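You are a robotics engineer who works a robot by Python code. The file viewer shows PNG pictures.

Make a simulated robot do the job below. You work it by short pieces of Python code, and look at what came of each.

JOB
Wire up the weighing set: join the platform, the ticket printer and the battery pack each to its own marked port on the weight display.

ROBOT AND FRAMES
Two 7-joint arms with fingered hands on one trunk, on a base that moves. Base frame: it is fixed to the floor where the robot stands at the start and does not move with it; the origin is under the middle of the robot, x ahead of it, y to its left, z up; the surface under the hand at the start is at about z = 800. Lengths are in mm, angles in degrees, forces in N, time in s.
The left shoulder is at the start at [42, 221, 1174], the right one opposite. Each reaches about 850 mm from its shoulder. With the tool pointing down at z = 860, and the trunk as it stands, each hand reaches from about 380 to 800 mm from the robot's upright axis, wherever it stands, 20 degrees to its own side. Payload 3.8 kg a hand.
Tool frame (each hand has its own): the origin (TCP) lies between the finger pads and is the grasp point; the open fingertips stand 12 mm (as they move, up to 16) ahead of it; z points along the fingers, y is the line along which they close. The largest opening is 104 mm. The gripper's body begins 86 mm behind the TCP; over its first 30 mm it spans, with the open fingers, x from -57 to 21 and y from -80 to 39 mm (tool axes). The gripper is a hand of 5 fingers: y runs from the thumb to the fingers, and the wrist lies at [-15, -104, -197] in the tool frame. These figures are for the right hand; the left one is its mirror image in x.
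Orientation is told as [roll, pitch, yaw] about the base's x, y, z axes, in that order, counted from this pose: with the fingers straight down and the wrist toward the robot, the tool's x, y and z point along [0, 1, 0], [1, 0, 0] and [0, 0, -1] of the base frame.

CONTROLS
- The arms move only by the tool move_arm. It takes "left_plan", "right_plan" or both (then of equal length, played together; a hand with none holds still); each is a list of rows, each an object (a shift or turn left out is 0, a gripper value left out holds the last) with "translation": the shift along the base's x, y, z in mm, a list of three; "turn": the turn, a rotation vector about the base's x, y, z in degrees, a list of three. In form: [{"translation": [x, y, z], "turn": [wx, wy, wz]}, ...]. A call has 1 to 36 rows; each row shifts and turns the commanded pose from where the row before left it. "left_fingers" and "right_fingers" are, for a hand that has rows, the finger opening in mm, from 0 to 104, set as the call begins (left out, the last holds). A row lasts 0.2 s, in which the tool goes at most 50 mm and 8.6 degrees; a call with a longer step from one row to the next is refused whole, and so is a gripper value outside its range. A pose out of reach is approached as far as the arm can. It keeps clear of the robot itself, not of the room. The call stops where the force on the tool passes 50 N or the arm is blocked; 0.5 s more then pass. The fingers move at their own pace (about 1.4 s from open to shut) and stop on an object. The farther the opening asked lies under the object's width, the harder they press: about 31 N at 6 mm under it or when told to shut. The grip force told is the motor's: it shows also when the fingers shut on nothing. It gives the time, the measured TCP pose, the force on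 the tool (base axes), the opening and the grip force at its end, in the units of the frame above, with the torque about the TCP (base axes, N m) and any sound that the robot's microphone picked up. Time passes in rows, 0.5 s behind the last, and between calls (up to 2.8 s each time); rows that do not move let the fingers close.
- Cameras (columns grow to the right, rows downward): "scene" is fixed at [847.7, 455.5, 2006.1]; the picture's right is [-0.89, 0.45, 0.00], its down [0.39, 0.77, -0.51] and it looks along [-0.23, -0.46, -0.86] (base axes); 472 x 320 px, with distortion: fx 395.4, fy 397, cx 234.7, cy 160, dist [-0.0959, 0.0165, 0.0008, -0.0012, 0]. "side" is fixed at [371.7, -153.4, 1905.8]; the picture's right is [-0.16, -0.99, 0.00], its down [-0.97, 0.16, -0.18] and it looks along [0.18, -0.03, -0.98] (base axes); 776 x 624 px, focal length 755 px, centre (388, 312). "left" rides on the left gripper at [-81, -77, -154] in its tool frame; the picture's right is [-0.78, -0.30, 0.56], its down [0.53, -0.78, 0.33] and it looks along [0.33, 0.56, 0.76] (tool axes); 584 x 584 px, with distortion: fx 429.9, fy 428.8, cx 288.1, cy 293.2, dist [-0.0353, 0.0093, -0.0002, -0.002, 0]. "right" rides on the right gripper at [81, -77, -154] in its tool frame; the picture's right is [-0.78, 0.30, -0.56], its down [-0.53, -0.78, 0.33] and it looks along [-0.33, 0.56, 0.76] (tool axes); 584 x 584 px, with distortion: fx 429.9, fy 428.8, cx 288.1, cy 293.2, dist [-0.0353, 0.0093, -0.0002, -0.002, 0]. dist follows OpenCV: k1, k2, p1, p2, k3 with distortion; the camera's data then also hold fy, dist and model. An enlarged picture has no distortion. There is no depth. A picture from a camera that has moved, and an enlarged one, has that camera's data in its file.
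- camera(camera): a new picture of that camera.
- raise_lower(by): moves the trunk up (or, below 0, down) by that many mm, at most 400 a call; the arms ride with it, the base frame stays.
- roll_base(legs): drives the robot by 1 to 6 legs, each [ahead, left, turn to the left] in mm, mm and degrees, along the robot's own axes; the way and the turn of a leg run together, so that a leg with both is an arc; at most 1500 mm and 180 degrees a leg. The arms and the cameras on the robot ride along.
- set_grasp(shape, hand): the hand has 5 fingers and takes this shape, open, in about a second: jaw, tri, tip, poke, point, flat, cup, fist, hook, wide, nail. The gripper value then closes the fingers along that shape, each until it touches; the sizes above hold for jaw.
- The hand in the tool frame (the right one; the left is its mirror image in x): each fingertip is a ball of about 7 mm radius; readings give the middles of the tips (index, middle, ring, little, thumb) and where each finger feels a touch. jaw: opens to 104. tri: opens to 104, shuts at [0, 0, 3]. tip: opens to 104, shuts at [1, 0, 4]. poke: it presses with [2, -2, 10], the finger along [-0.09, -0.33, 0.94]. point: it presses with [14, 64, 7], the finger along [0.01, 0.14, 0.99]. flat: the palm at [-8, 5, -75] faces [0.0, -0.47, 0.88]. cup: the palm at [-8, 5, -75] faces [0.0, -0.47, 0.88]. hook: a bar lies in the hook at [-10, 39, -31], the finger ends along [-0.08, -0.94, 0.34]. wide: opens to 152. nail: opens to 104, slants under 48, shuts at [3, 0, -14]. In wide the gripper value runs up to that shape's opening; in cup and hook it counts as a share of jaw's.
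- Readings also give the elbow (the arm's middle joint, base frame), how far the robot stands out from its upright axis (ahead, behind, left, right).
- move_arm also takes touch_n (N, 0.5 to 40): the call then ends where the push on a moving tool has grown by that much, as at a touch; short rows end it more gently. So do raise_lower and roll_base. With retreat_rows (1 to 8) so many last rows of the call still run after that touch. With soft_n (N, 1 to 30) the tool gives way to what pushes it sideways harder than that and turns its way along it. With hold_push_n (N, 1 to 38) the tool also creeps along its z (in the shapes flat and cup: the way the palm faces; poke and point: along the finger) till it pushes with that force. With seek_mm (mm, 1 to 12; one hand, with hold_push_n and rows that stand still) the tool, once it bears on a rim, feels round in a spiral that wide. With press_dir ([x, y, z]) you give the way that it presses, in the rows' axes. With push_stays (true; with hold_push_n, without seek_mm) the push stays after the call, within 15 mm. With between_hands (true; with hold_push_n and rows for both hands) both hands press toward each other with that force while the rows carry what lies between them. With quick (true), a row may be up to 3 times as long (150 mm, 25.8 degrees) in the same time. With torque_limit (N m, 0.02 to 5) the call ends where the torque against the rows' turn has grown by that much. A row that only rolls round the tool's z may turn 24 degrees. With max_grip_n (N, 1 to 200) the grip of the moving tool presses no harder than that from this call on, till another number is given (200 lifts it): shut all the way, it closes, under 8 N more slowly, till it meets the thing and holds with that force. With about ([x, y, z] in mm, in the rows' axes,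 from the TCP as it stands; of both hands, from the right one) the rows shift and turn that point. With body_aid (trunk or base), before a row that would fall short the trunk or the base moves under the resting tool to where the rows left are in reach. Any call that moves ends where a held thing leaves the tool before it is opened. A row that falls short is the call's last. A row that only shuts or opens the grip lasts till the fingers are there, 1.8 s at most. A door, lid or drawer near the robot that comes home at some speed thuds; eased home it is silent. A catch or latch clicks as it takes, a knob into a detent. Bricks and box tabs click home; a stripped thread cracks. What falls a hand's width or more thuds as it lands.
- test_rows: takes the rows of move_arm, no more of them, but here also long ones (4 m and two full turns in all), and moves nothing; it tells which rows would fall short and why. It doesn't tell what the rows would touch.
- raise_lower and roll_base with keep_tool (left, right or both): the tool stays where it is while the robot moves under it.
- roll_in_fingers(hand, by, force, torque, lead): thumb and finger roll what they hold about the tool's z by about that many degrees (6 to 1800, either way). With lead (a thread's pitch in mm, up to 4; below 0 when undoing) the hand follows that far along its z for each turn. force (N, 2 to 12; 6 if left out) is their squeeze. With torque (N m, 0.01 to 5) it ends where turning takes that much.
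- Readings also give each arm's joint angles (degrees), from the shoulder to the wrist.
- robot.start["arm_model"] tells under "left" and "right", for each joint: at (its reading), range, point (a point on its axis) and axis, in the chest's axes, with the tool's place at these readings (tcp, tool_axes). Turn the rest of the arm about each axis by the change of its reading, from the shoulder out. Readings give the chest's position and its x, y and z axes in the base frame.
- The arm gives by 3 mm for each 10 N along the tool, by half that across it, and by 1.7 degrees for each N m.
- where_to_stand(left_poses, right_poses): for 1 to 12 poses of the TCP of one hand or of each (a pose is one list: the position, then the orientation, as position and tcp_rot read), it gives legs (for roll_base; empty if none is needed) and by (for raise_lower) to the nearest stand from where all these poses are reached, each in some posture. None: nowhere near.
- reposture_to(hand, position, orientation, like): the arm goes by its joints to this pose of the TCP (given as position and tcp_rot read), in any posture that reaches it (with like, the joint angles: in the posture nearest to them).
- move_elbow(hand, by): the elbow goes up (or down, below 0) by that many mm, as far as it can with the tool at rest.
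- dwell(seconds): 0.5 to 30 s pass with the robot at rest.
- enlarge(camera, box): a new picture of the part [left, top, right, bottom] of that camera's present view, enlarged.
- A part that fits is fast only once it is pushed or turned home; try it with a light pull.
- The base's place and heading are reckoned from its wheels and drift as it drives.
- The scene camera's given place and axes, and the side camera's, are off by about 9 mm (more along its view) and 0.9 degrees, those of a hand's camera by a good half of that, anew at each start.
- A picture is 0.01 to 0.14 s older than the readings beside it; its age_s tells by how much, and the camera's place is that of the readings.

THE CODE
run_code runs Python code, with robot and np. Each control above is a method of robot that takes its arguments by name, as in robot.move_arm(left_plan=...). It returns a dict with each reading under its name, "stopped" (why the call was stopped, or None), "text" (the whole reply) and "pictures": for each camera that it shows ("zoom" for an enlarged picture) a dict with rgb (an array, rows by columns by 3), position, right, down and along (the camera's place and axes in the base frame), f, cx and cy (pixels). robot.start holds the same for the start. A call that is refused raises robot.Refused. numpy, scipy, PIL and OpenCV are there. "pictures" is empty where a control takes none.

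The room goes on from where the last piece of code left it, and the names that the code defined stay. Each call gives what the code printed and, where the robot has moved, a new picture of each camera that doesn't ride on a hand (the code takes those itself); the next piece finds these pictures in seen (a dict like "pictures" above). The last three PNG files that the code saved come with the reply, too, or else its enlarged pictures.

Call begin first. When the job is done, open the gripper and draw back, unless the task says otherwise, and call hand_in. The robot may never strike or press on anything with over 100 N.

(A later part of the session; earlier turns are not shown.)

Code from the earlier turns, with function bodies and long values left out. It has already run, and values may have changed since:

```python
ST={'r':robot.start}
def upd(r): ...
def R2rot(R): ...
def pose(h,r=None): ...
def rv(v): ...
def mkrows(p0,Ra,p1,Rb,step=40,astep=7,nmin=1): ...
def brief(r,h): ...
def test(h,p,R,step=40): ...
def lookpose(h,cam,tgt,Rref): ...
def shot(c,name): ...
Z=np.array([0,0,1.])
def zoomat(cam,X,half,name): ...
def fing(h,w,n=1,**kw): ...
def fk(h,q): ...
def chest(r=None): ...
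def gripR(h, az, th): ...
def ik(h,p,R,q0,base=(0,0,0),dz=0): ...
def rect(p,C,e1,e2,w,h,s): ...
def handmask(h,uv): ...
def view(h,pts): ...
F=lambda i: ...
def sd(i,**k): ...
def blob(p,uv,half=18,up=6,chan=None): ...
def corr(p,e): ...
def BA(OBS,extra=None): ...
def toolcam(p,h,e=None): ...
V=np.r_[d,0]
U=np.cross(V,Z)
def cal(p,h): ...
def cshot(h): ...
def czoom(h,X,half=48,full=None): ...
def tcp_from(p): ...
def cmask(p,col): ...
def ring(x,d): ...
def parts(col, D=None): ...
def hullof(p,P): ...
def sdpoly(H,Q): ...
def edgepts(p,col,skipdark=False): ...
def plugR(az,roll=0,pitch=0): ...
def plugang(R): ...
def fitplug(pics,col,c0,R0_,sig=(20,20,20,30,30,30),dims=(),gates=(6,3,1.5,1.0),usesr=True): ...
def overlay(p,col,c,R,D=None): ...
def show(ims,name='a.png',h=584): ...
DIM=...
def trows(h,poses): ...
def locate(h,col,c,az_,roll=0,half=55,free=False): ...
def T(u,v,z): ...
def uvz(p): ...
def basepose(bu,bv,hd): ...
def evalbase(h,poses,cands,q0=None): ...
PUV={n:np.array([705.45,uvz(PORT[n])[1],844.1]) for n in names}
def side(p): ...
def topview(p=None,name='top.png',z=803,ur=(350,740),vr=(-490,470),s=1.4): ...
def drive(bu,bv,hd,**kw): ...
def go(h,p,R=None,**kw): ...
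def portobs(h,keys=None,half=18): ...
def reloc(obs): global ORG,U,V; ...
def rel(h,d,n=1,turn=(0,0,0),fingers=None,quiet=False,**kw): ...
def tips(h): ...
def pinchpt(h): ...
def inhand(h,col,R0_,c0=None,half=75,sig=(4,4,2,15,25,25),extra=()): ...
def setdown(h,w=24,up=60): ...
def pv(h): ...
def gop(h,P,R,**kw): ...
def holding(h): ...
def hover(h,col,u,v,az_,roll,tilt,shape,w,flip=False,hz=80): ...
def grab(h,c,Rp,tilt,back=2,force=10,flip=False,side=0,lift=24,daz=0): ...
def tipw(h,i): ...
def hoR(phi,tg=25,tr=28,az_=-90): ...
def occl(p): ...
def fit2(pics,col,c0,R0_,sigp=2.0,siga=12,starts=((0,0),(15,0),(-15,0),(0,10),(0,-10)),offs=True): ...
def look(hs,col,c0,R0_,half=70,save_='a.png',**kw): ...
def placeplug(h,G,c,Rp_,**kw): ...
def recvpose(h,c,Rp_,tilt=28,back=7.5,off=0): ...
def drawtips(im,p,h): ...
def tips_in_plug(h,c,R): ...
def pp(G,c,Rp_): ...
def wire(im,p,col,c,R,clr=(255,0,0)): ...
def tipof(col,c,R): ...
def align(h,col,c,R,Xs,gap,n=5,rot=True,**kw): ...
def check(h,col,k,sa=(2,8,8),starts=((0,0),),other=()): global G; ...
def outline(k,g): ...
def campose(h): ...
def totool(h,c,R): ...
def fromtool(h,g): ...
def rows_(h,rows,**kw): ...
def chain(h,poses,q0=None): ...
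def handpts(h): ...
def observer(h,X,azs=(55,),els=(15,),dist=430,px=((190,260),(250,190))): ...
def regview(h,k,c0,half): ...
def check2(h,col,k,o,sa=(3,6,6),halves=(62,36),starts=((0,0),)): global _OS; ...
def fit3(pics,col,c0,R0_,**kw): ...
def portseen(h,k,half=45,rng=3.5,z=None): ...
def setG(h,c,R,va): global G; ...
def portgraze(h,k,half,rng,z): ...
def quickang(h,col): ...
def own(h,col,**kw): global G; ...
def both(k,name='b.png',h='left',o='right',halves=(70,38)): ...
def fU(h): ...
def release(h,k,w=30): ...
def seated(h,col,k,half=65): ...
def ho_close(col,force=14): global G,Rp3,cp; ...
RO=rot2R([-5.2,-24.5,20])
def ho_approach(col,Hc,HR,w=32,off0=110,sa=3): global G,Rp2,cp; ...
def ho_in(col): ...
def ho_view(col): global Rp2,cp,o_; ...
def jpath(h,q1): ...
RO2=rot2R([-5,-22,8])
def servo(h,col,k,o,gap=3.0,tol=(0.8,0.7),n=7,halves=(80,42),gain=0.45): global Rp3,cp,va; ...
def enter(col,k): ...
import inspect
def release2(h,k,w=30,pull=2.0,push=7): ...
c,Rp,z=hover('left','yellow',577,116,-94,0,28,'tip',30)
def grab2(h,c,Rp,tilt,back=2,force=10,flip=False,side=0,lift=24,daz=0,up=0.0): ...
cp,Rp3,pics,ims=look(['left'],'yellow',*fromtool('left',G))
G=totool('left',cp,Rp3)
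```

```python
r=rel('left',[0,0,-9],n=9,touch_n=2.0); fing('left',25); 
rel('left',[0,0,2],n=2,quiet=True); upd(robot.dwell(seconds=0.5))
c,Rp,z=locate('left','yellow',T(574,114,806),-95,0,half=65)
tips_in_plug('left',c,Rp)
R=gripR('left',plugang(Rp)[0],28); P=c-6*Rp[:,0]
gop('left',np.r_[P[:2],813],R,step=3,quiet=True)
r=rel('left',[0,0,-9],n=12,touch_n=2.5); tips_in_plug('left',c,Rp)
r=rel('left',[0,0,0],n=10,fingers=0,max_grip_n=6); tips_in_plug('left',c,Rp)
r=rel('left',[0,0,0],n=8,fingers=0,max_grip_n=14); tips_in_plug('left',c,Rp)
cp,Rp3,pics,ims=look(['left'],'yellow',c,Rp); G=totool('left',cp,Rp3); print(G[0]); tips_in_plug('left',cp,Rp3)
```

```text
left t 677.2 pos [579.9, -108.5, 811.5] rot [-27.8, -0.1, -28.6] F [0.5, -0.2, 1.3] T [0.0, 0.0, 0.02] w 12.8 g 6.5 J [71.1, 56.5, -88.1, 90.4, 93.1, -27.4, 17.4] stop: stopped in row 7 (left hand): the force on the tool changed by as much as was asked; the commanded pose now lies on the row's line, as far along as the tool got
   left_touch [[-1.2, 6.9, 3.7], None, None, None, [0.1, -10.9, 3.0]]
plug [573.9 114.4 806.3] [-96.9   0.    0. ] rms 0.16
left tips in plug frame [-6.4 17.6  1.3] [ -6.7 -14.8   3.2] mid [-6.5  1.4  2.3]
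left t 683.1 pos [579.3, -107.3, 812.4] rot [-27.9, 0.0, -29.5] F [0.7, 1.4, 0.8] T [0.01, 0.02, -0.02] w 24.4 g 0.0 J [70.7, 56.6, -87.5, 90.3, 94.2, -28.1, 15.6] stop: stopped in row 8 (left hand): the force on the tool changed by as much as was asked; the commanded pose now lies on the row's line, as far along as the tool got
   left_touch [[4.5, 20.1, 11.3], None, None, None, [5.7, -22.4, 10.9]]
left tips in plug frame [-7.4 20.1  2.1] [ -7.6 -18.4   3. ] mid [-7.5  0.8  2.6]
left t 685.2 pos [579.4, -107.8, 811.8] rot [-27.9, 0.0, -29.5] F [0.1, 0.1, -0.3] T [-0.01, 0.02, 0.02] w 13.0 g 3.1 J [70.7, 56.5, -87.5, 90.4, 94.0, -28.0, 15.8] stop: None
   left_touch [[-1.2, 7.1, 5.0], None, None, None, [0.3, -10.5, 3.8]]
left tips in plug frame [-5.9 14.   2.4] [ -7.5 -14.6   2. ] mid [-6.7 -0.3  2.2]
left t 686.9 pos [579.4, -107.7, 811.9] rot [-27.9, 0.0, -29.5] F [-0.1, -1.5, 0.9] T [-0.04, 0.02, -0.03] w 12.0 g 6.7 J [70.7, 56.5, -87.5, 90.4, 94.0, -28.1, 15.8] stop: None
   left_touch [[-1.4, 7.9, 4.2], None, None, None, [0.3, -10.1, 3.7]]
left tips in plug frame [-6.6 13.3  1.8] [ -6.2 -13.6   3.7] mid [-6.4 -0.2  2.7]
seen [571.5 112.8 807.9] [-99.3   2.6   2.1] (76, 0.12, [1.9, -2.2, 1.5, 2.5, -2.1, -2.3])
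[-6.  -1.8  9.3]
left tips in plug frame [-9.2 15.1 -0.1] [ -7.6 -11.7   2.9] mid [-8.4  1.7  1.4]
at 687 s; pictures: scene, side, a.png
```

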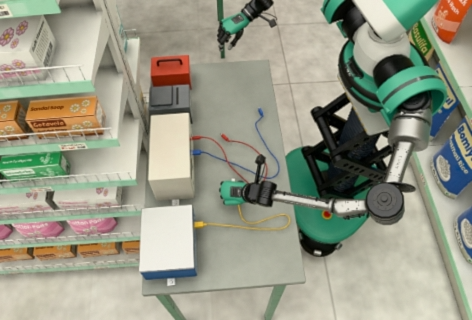

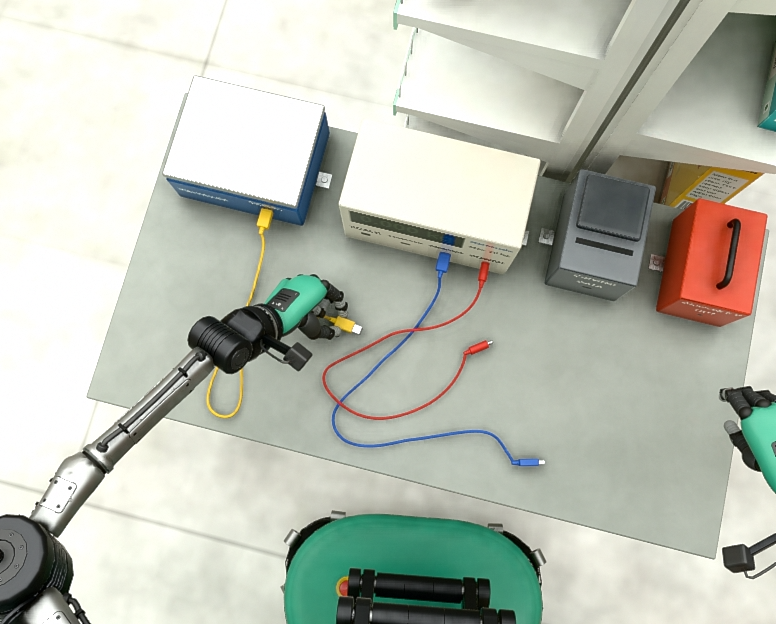

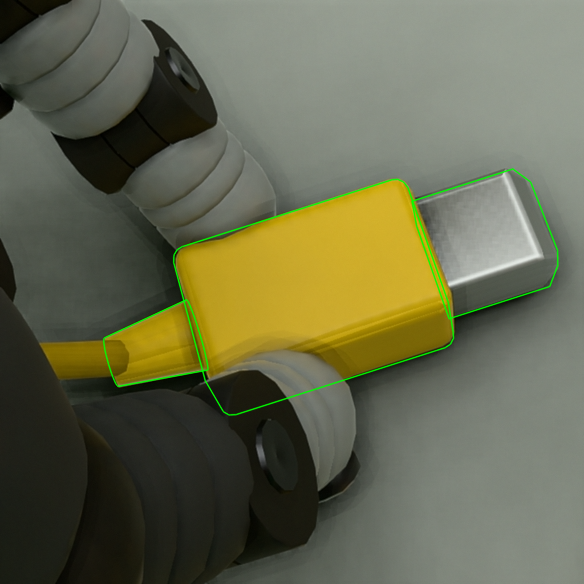

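```python
rel('left',30*Z,n=5)
for u,v,z_,az in [(585,116,850,-70),(610,114,850,-35),(640,114,846,0)]:
    r=placeplug('left',G,T(u,v,z_),plugR(az,0,0),step=10,astep=3,quiet=True); print(np.round(r['left_contact_force'],1),holding('left'),r['left_grasp_force'])
brief(ST['r'],'left')
own('left','yellow')
print(uvz(pose('right')[0]))
trows('right',[(T(565,-235,945),RO)])
```

```text
left t 688.2 pos [578.8, -107.9, 843.2] rot [-27.9, 0.0, -29.5] F [0.4, -0.2, 0.7] T [0.0, 0.02, 0.0] w 11.9 g 6.5 J [73.1, 58.4, -86.3, 93.5, 92.7, -31.2, 18.9] stop: None
   left_touch [[-1.0, 8.0, 3.7], None, None, None, [-0.5, -8.9, 3.6]]
[-0.3 -0.1  0.9] True 7.0
[-0.3 -1.5  0.4] True 6.3
[ 0.2 -0.7 -0.7] True 6.6
left t 696.2 pos [626.1, -136.1, 852.7] rot [-25.6, 2.6, 69.9] F [0.2, -0.7, -0.7] T [0.02, -0.01, -0.01] w 11.9 g 6.6 J [70.3, 25.7, -79.2, 85.2, 27.2, -100.4, 147.3] stop: None
   left_touch [[-0.8, 8.3, 4.0], None, None, None, [-1.0, -8.7, 2.7]]
seen [639.4 112.9 845.9] [ 2.5  1.8 -4.9] (80, 0.12, [0.2, 0.0, -0.2, 1.9, 4.8, 2.3])
[ 559.6 -400.3  949.3]
every row is in reach
right fingertips at the last pose, as now bent (base frame): [[451.0, -428.0, 951.0], [411.0, -447.0, 988.0], [410.0, -463.0, 995.0], [410.0, -474.0, 1002.0], [415.0, -441.0, 934.0]]
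at 696 s; pictures: scene, side, a.png
```

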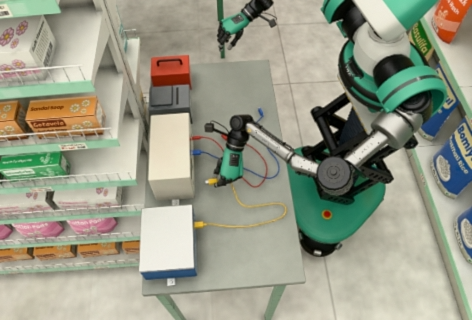

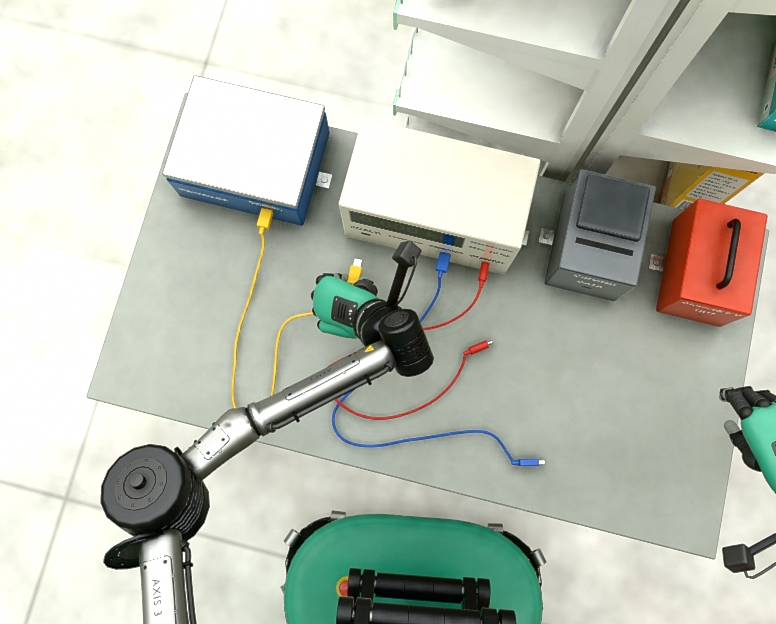

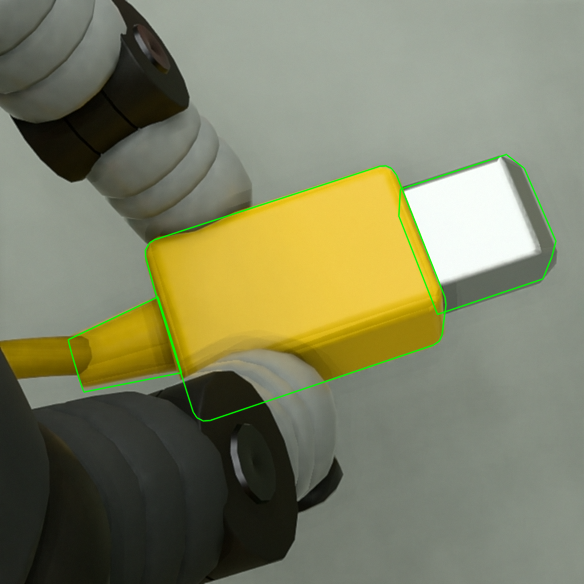

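```python
go('right',T(565,-235,945),RO)
placeplug('left',G,T(654,114,844),plugR(0,0,0),step=5,astep=2,quiet=True); upd(robot.dwell(seconds=1))
own('left','yellow',save_=None)
cp,Rp3,va,vb=check2('left','yellow','SCALE','right',halves=(80,42),sa=(2,6,6),starts=((0,0),(5,0),(-5,0),(0,8),(0,-8))); setG('left',cp,Rp3,va)
```

```text
right t 697.6 pos [432.1, -432.8, 944.9] rot [-5.2, -24.3, 20.3] F [0.2, -0.1, 0.6] T [-0.01, 0.03, 0.01] w 25.7 g 0.0 J [57.1, 84.0, -67.6, 132.6, -147.2, 26.9, -135.7] stop: None
   left_touch [[-0.9, 8.2, 3.9], None, None, None, [-0.9, -9.1, 3.4]]
seen [652.1 115.2 843.3] [ 0.1 -1.2 -0.3] (79, 0.12, [0.0, 0.6, -0.1, -1.4, 0.0, -0.6])
port SCALE seen at [703.7 113.2 844.1] score 5.99
port SCALE seen at [706.5 113.3 844.3] score 1.16
plug [ 0.  -4.9  1. ] ([44, 44], [0.12, 0.25], [0.1, 0.8, -2.4, -3.7, -1.3, -0.2]) tip - port [-24.7   2.6  -2. ]
at 700 s; pictures: scene, side, a.png
```

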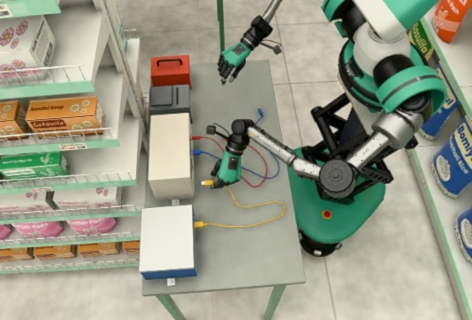

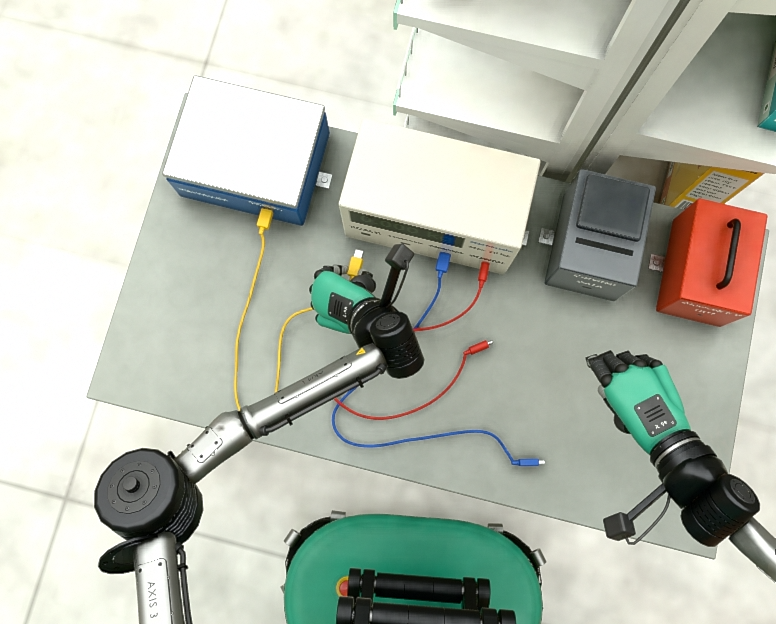

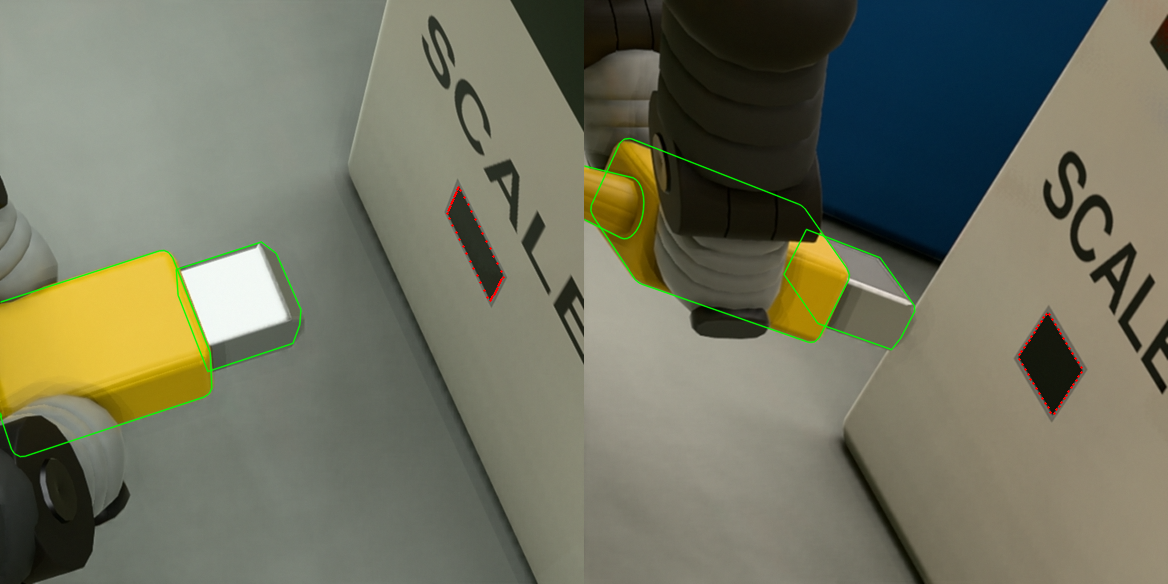

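```python
align('left','yellow',cp,Rp3,T(*PUV['SCALE']),6.0,n=8); upd(robot.dwell(seconds=1))
d=servo('left','yellow','SCALE','right'); print(d,plugang(Rp3))
```

```text
align shift [18.7 -2.6  2. ] turn [5.  1.  0.1]
port SCALE seen at [704.1 112.9 844.1] score 5.87
port SCALE seen at [706.6 113.2 844.3] score 0.85
plug [-0.9  0.7  0.4] ([66, 37], [0.14, 0.18], [-0.3, -0.3, -0.4, 0.7, -0.3, -0.8]) tip - port [-5.8 -1.7 -0.2]
port SCALE seen at [705.2 114.2 844.1] score 6.64
port SCALE seen at [706.6 113.2 844.3] score 0.82
plug [-0.8  1.   0.3] ([69, 38], [0.17, 0.21], [-0.1, -0.1, 0.3, 0.3, 0.1, 0.0]) tip - port [-4.3 -0.8 -0.2]
port SCALE seen at [705.7 113.4 844.1] score 5.81
port SCALE seen at [706.6 113.2 844.3] score 0.85
plug [-0.9  0.3  0.2] ([67, 40], [0.13, 0.19], [0.1, 0.1, -0.3, -0.6, 0.1, 0.0]) tip - port [-4.1  0.4 -0.8]
port SCALE seen at [703.9 113.8 844.1] score 4.31
port SCALE seen at [706.6 113.2 844.3] score 0.8
plug [-0.9 -0.3  0.1] ([63, 43], [0.16, 0.17], [0.1, 0.3, -0.8, -0.8, 0.2, -0.0]) tip - port [-3.8 -0.7 -0.7]
port SCALE seen at [704.8 112.9 844.1] score 2.39
port SCALE seen at [706.6 113.2 844.3] score 0.77
plug [-1.   0.2  0.2] ([66, 39], [0.14, 0.21], [-0.1, -0.3, 0.6, 0.5, -0.1, -0.1]) tip - port [-2.5  0.1 -0.1]
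[-2.5  0.1 -0.1] [-1.   0.2  0.2]
at 709 s; pictures: scene, side, a.png
```

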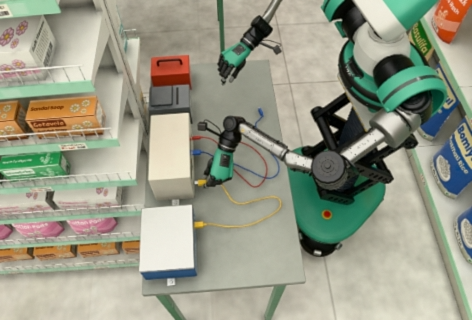

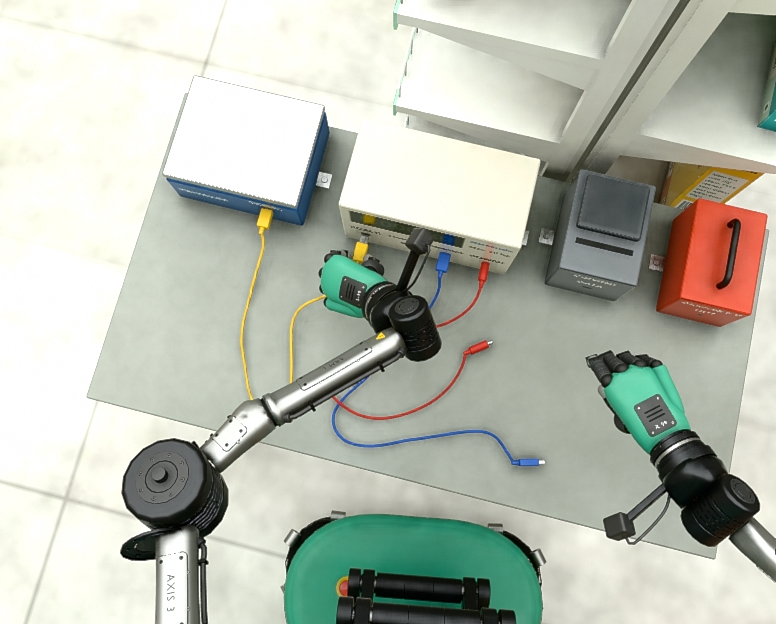

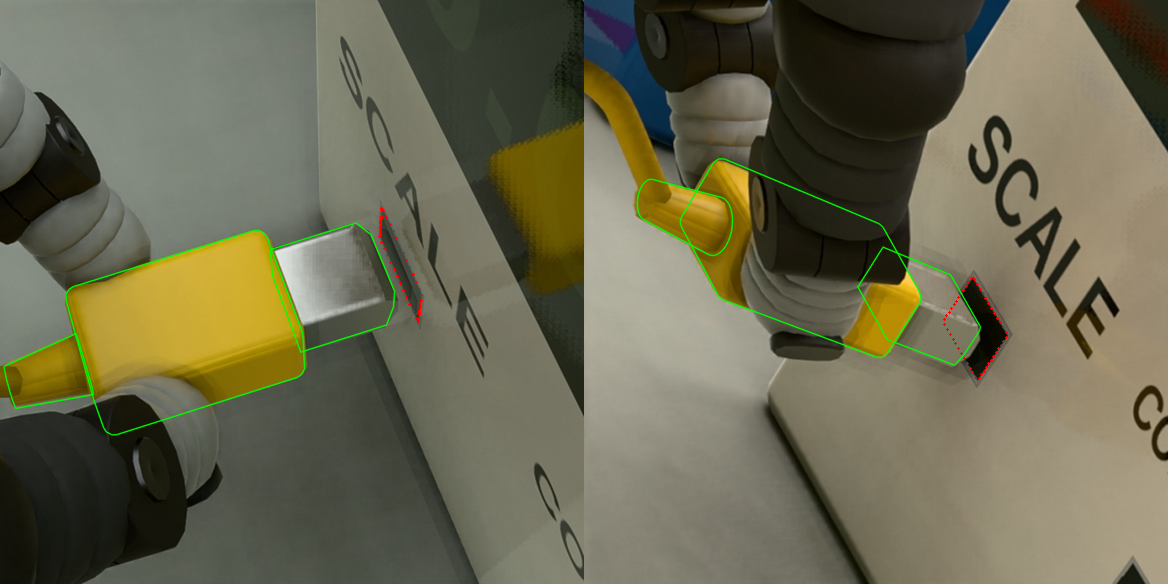

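```python
p0=pose('left')[0]
r=rows_('left',[U*1.0]*16,touch_n=4); print('moved',uvz(pose('left')[0])-uvz(p0)); both('SCALE')
```

```text
left t 711.4 pos [666.6, -151.2, 850.9] rot [-29.3, -0.6, 68.1] F [-2.1, 3.5, 0.1] T [-0.02, 0.04, 0.06] w 11.9 g 14.1 J [71.4, 20.1, -80.3, 74.6, 21.9, -94.7, 144.8] stop: stopped in row 11 (left hand): the force on the tool changed by as much as was asked; the commanded pose now lies on the row's line, as far along as the tool got
   left_touch [[-2.9, 7.8, 4.3], None, None, None, [-0.2, -8.1, 2.9]]
moved [6.9 2.1 0. ]
at 711 s; pictures: scene, side, b.png
```

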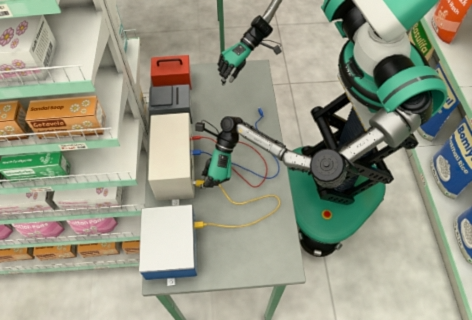

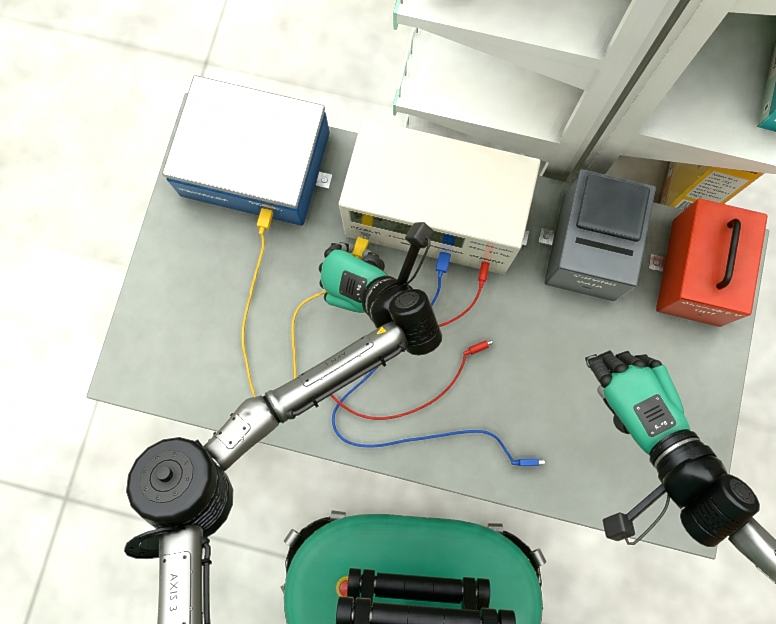

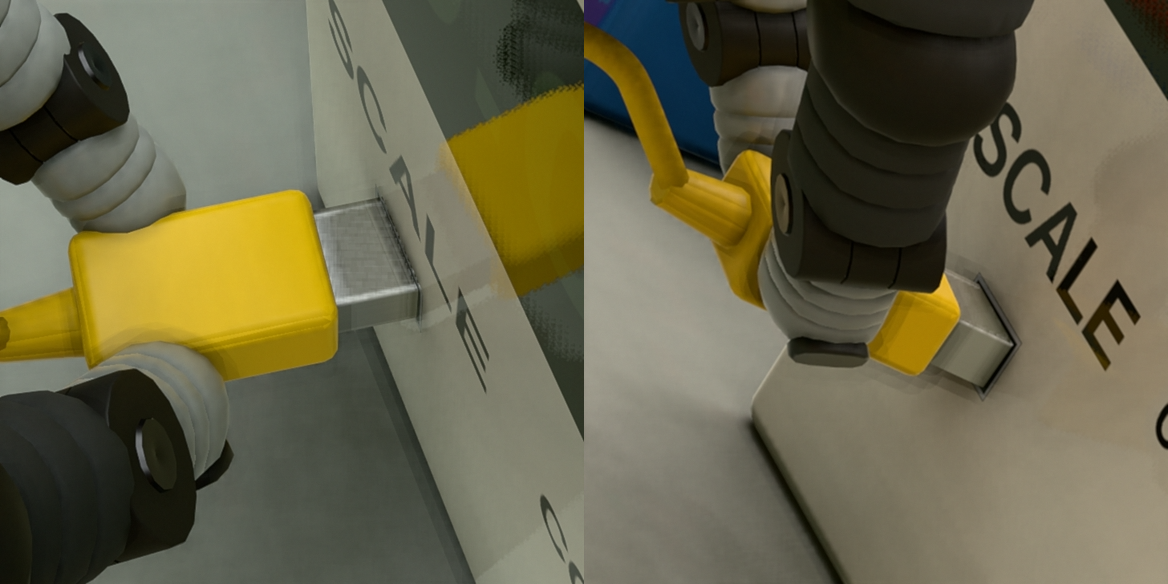

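```python
upd(robot.dwell(seconds=1.5)); brief(ST['r'],'left')
def skew(h,col,k,o,depth,az=0,halves=(70,38)):
    P=T(*PUV[k]); pics=[czoom(h,P-15*U,halves[0]),czoom(o,P-15*U,halves[1])]
    R0=plugR(az,0); c0=P+depth*U-(DIM[col]['L']/2+DIM[col]['TL'])*R0[:,0]
    for z in pics: z['tgt']=c0; z['occ']=occl(z)
    c,R,info,off=fit2(pics,col,c0,R0,siga=np.array([.1 if col=='red' else 3,10,10]),starts=((0,0),(6,0),(-6,0),(0,6),(0,-6)))
    print('plug',uvz(c),plugang(R),info,'tip-port',uvz(tipof(col,c,R))-uvz(P)); show([overlay(z,col,c+o_,R) for z,o_ in zip(pics,off)],'b.png'); return c,R
c,R=skew('left','yellow','SCALE','right',3,-10)
```

```text
left t 712.9 pos [666.5, -152.2, 851.6] rot [-29.2, -0.7, 68.0] F [-3.0, 2.8, -0.5] T [0.06, 0.04, 0.02] w 11.4 g 14.4 J [71.4, 20.1, -80.3, 74.7, 22.0, -94.8, 144.8] stop: None
   left_touch [[-2.9, 8.8, 3.9], None, None, None, [-1.7, -9.2, 3.6]]
plug [682.  114.9 845. ] [-4.5  0.8 -1.3] (127, 0.23, [0.7, -3.7, 0.9, 0.8, 1.4, 5.5, 0.7, -1.0, 0.0]) tip-port [ 3.4 -1.2  0.2]
at 713 s; pictures: scene, side, b.png
```

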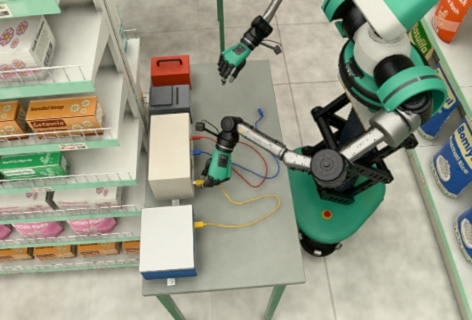

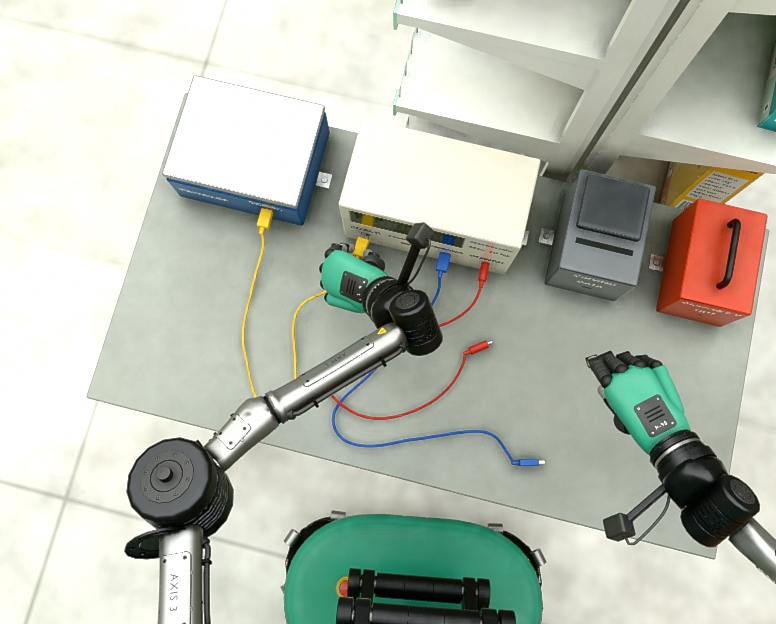

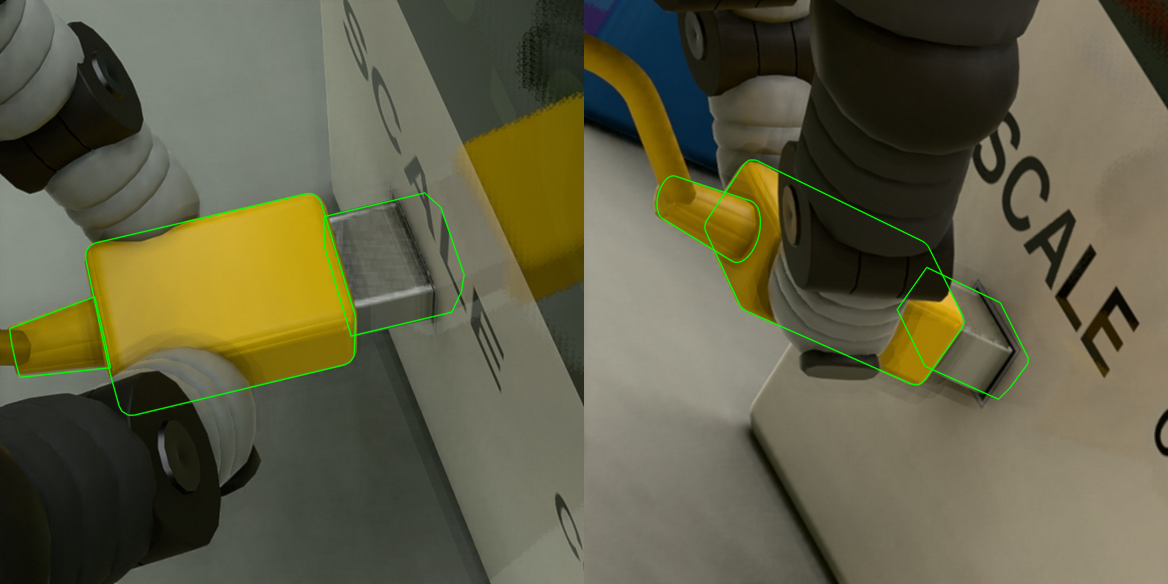

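```python
p0=pose('left')[0]
r=rows_('left',[-V*0.6+0.2*U]*3+[0*V]*2)
r=rows_('left',[U*0.8]*16,touch_n=8); print('moved',uvz(pose('left')[0])-uvz(p0),r.get('heard')); both('SCALE')
```

```text
left t 713.9 pos [666.8, -153.2, 850.7] rot [-29.2, -0.7, 68.1] F [-2.6, 2.6, -0.8] T [0.0, 0.03, 0.06] w 11.4 g 14.3 J [71.5, 19.7, -80.3, 74.3, 21.9, -94.8, 144.8] stop: None
   left_touch [[-4.5, 9.2, 3.9], None, None, None, [-1.7, -9.1, 3.0]]
left t 716.6 pos [668.5, -156.0, 850.5] rot [-29.1, -0.8, 68.0] F [-5.2, 3.9, -0.2] T [0.07, 0.01, -0.02] w 11.7 g 13.6 J [71.5, 19.2, -80.1, 73.3, 21.8, -94.6, 144.3] stop: stopped in row 11 (left hand): the force on the tool changed by as much as was asked; the commanded pose now lies on the row's line, as far along as the tool got
   left_touch [[-3.5, 8.0, 4.2], None, None, None, [-2.3, -9.1, 3.2]]
moved [ 3.3 -2.7 -1.1] None
at 717 s; pictures: scene, side, b.png
```

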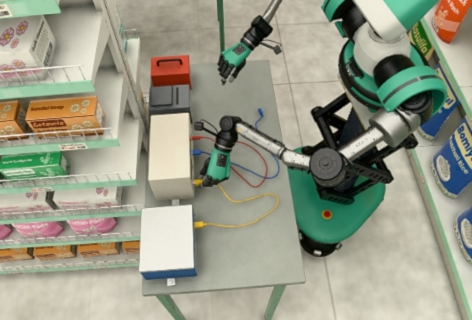

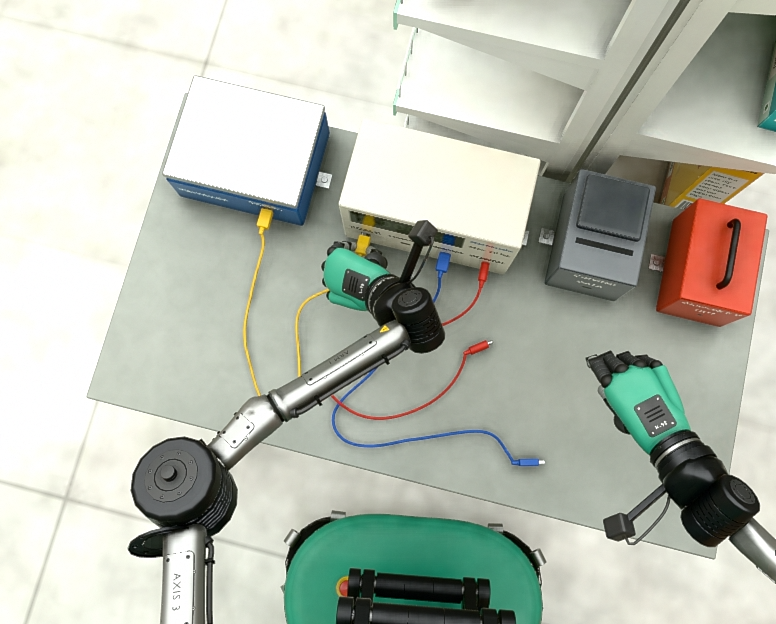

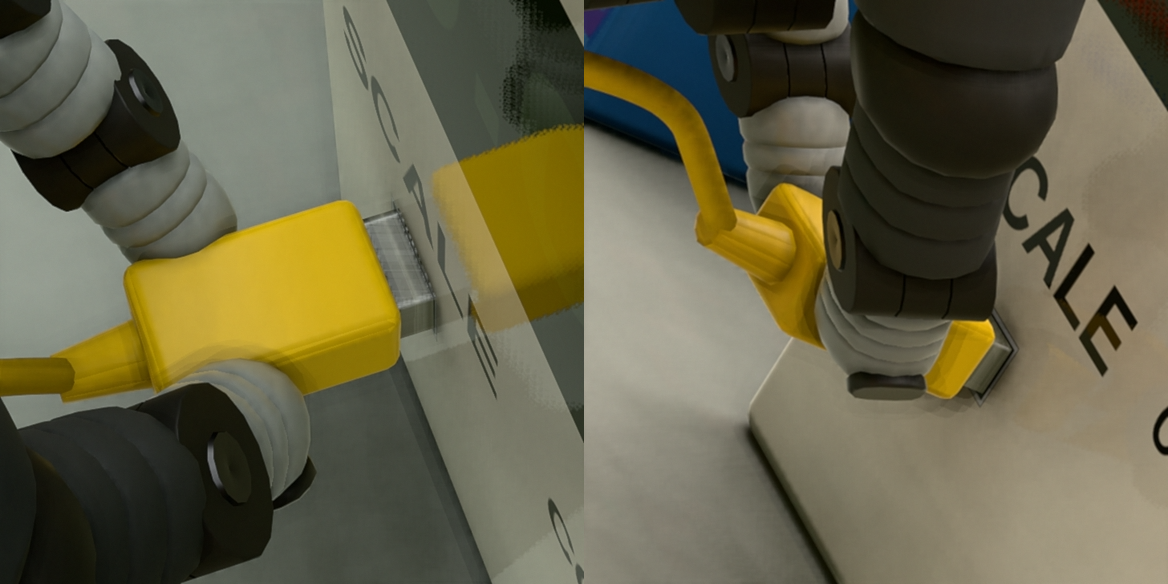

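```python
p0=pose('left')[0]
rows_('left',[0.3*U]*2+[0*V]*2,left_fingers=0,max_grip_n=18)
r=rows_('left',[U*0.8]*14,touch_n=11); print('moved',uvz(pose('left')[0])-uvz(p0),r.get('heard')); both('SCALE')
```

```text
left t 717.8 pos [669.9, -156.6, 850.2] rot [-29.1, -0.8, 67.9] F [-4.2, 3.2, -0.6] T [0.06, -0.01, -0.03] w 11.8 g 17.6 J [71.5, 18.8, -80.0, 72.8, 21.8, -94.4, 144.1] stop: None
   left_touch [[-1.1, 8.2, 4.4], None, None, None, [-2.2, -8.8, 3.1]]
left t 720.8 pos [675.1, -158.0, 851.2] rot [-28.9, -0.7, 68.2] F [-11.0, 6.9, 0.1] T [0.05, 0.01, 0.05] w 10.7 g 18.2 J [71.9, 17.4, -79.7, 69.9, 21.8, -93.5, 143.2] stop: None
   left_touch [[-2.1, 7.8, 3.7], None, None, None, [0.3, -8.7, 3.7]]
   heard snap
moved [6.9 0.7 0.7] snap
at 721 s; pictures: scene, side, b.png
```

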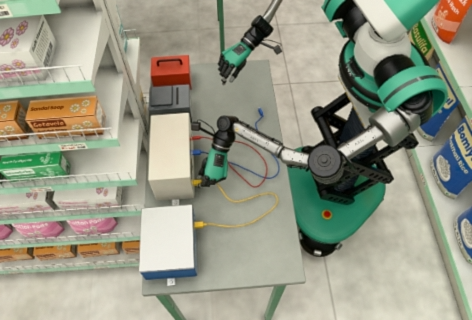

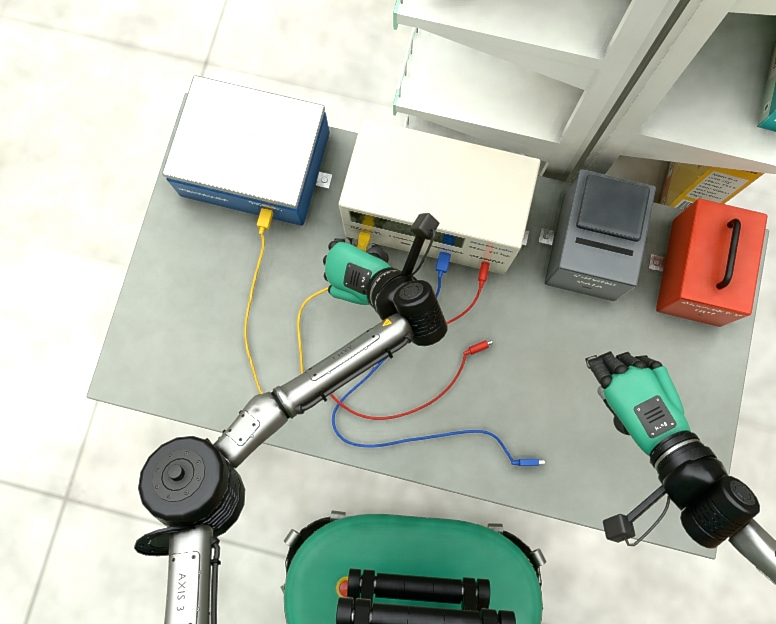

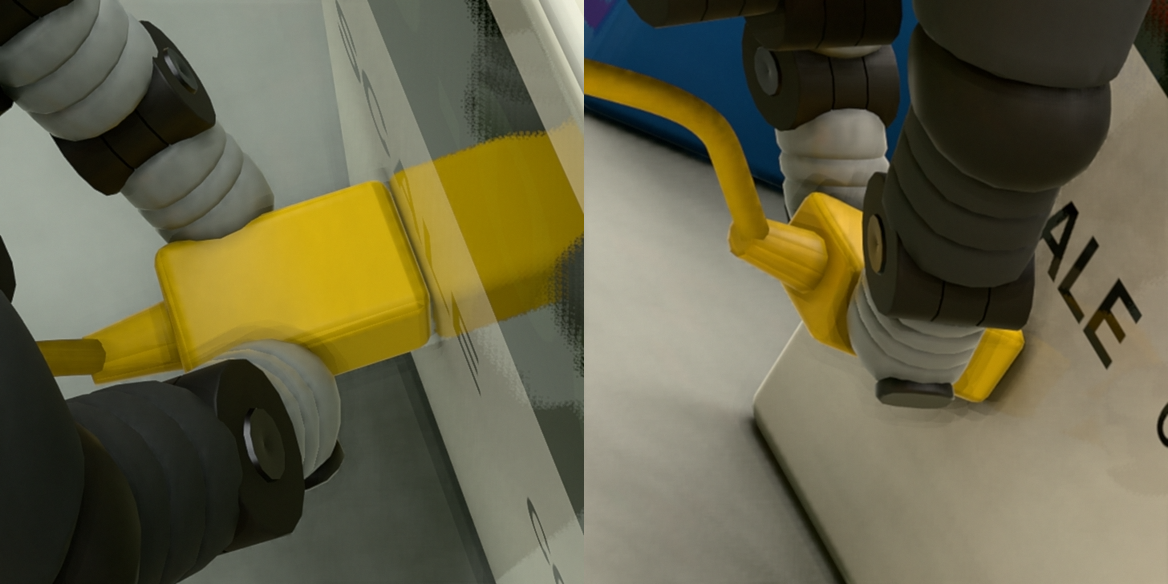

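```python
release2('left','SCALE',push=8)
both('SCALE')
rel('left',-45*U+45*Z,n=4)
```

```text
pull 4.2 pinch [684.  113.7 848.9] None
left t 731.1 pos [675.8, -158.0, 849.8] rot [-29.2, -0.7, 68.0] F [-4.2, 4.6, -0.1] T [0.03, -0.02, 0.05] w 10.7 g 17.8 J [71.5, 18.0, -79.4, 70.8, 21.2, -93.5, 143.2] stop: None
   left_touch [[-1.3, 8.0, 4.6], None, None, None, [0.9, -9.3, 2.9]]
push -5.6 pinch [685.9 112.3 846.6]
rest -1.3 pinch [685.1 113.3 848. ]
left t 741.4 pos [618.5, -136.0, 922.1] rot [-29.4, -0.6, 67.6] F [-0.5, 0.4, -0.6] T [0.0, 0.01, -0.03] w 33.5 g 0.1 J [73.0, 28.4, -75.9, 95.1, 24.5, -108.2, 144.7] stop: None
at 741 s; pictures: scene, side, pull.png, b.png
```

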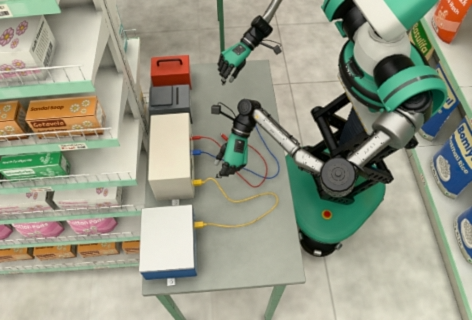

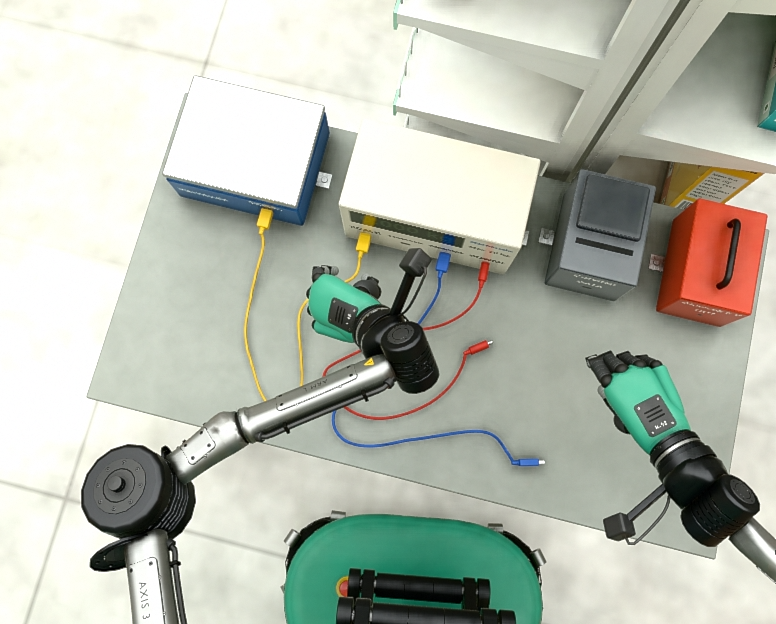

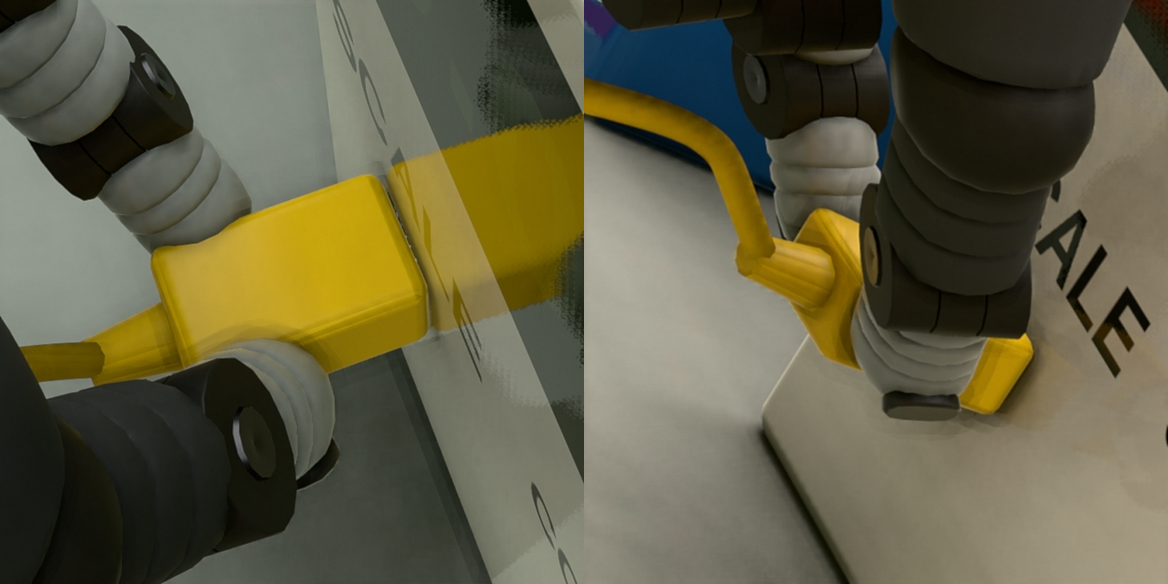

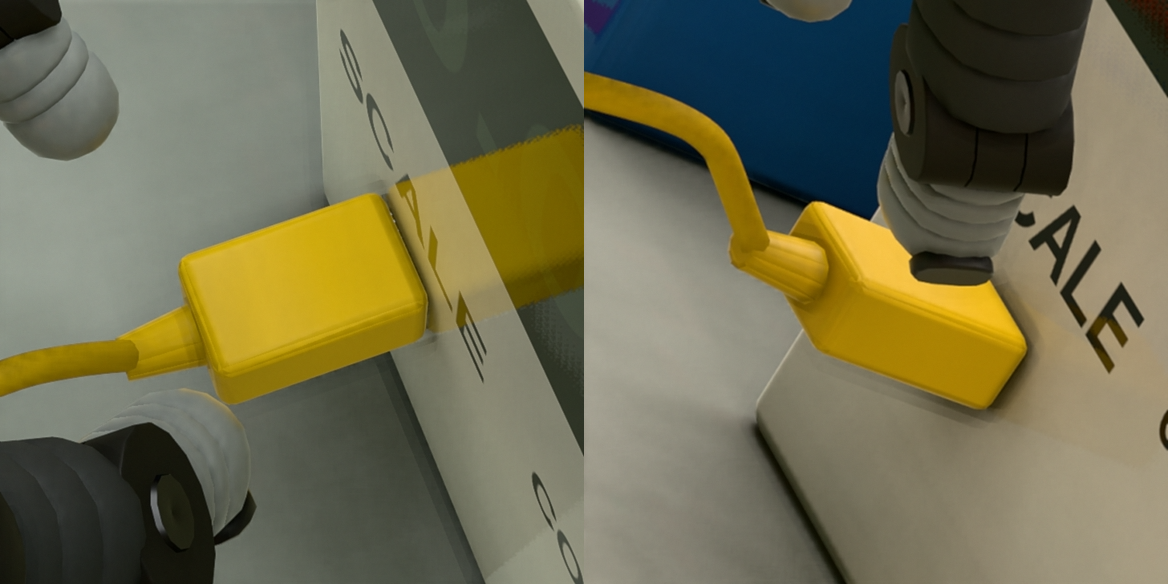

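```python
def peek(k,col,half=45):
    c0=T(*PUV[k])-U*DIM[col]['L']/2
    P,R=recvpose('left',c0,plugR(0,0),off=0)
    go('left',P-25*U+75*Z,R,quiet=True,fing=32)
    go('left',P-12*U+32*Z,R,step=12,quiet=True); upd(robot.dwell(seconds=0.7))
    print(k,'cam',uvz(cshot('left')['position']))
    return seated('left',col,k,half)
ims=[peek('SIGNAL','yellow')]
rel('left',-30*U+45*Z,n=3,quiet=True)
ims.append(peek('PRINTER','blue'))
show(ims,'b.png')
```

```text
SIGNAL cam [ 670.9  182.7 1060. ]
seat [ 0.5 -1.7  0.2] [ 0.6  1.1 -2.2] (194, 0.2)
PRINTER cam [ 669.6  -86.9 1061. ]
seat [-1.7 -1.6 -0.2] [0.7 7.6 1.1] (118, 0.06)
at 749 s; pictures: scene, side, b.png
```

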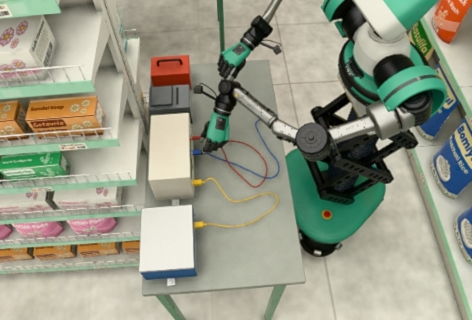

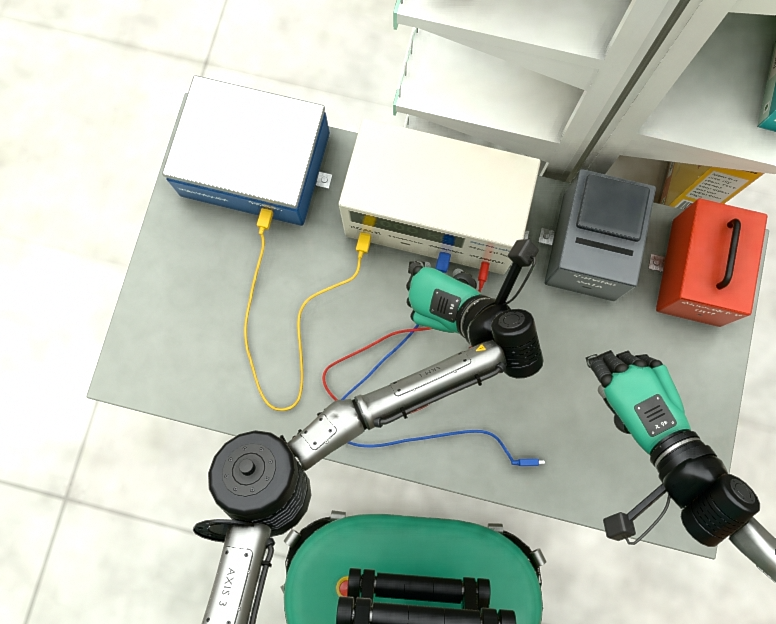

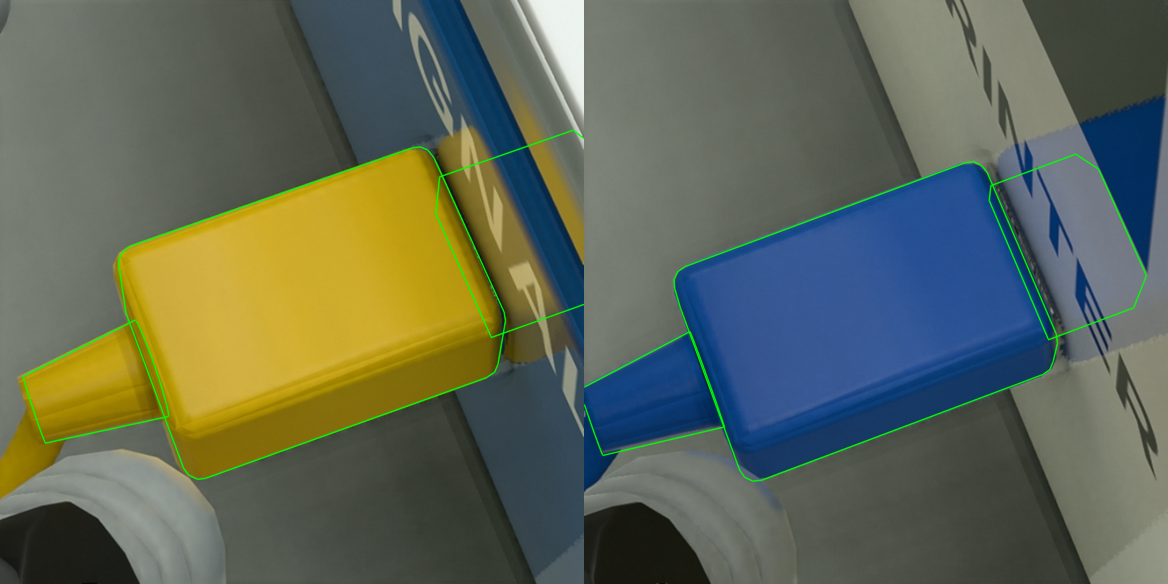

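```python
def regrip(k,col,dv=0,w=32,back=6):
    c0=T(*PUV[k])-U*DIM[col]['L']/2+dv*V
    P,R=recvpose('left',c0,plugR(0,0),off=14,back=back); go('left',P,R,step=6,quiet=True,fing=w)
    P,R=recvpose('left',c0,plugR(0,0),off=0,back=back); r=go('left',P,R,step=4,touch_n=3); upd(robot.dwell(seconds=0.5))
    tips_in_plug('left',c0,plugR(0,0)); both(k)
go('right',T(565,-350,945),RO2,quiet=True)
regrip('PRINTER','blue',dv=-1.0)
```

```text
left t 752.8 pos [628.8, -267.7, 847.9] rot [-28.1, 0.0, 67.3] F [-0.3, 0.1, -0.5] T [-0.02, 0.0, 0.01] w 33.9 g 0.0 J [72.2, -0.9, -80.7, 57.0, 20.9, -96.9, 146.4] stop: None
left tips in plug frame [-7.  24.3  0.4] [ -6.9 -23.1   0.8] mid [-7.   0.6  0.6]
at 753 s; pictures: scene, side, b.png
```

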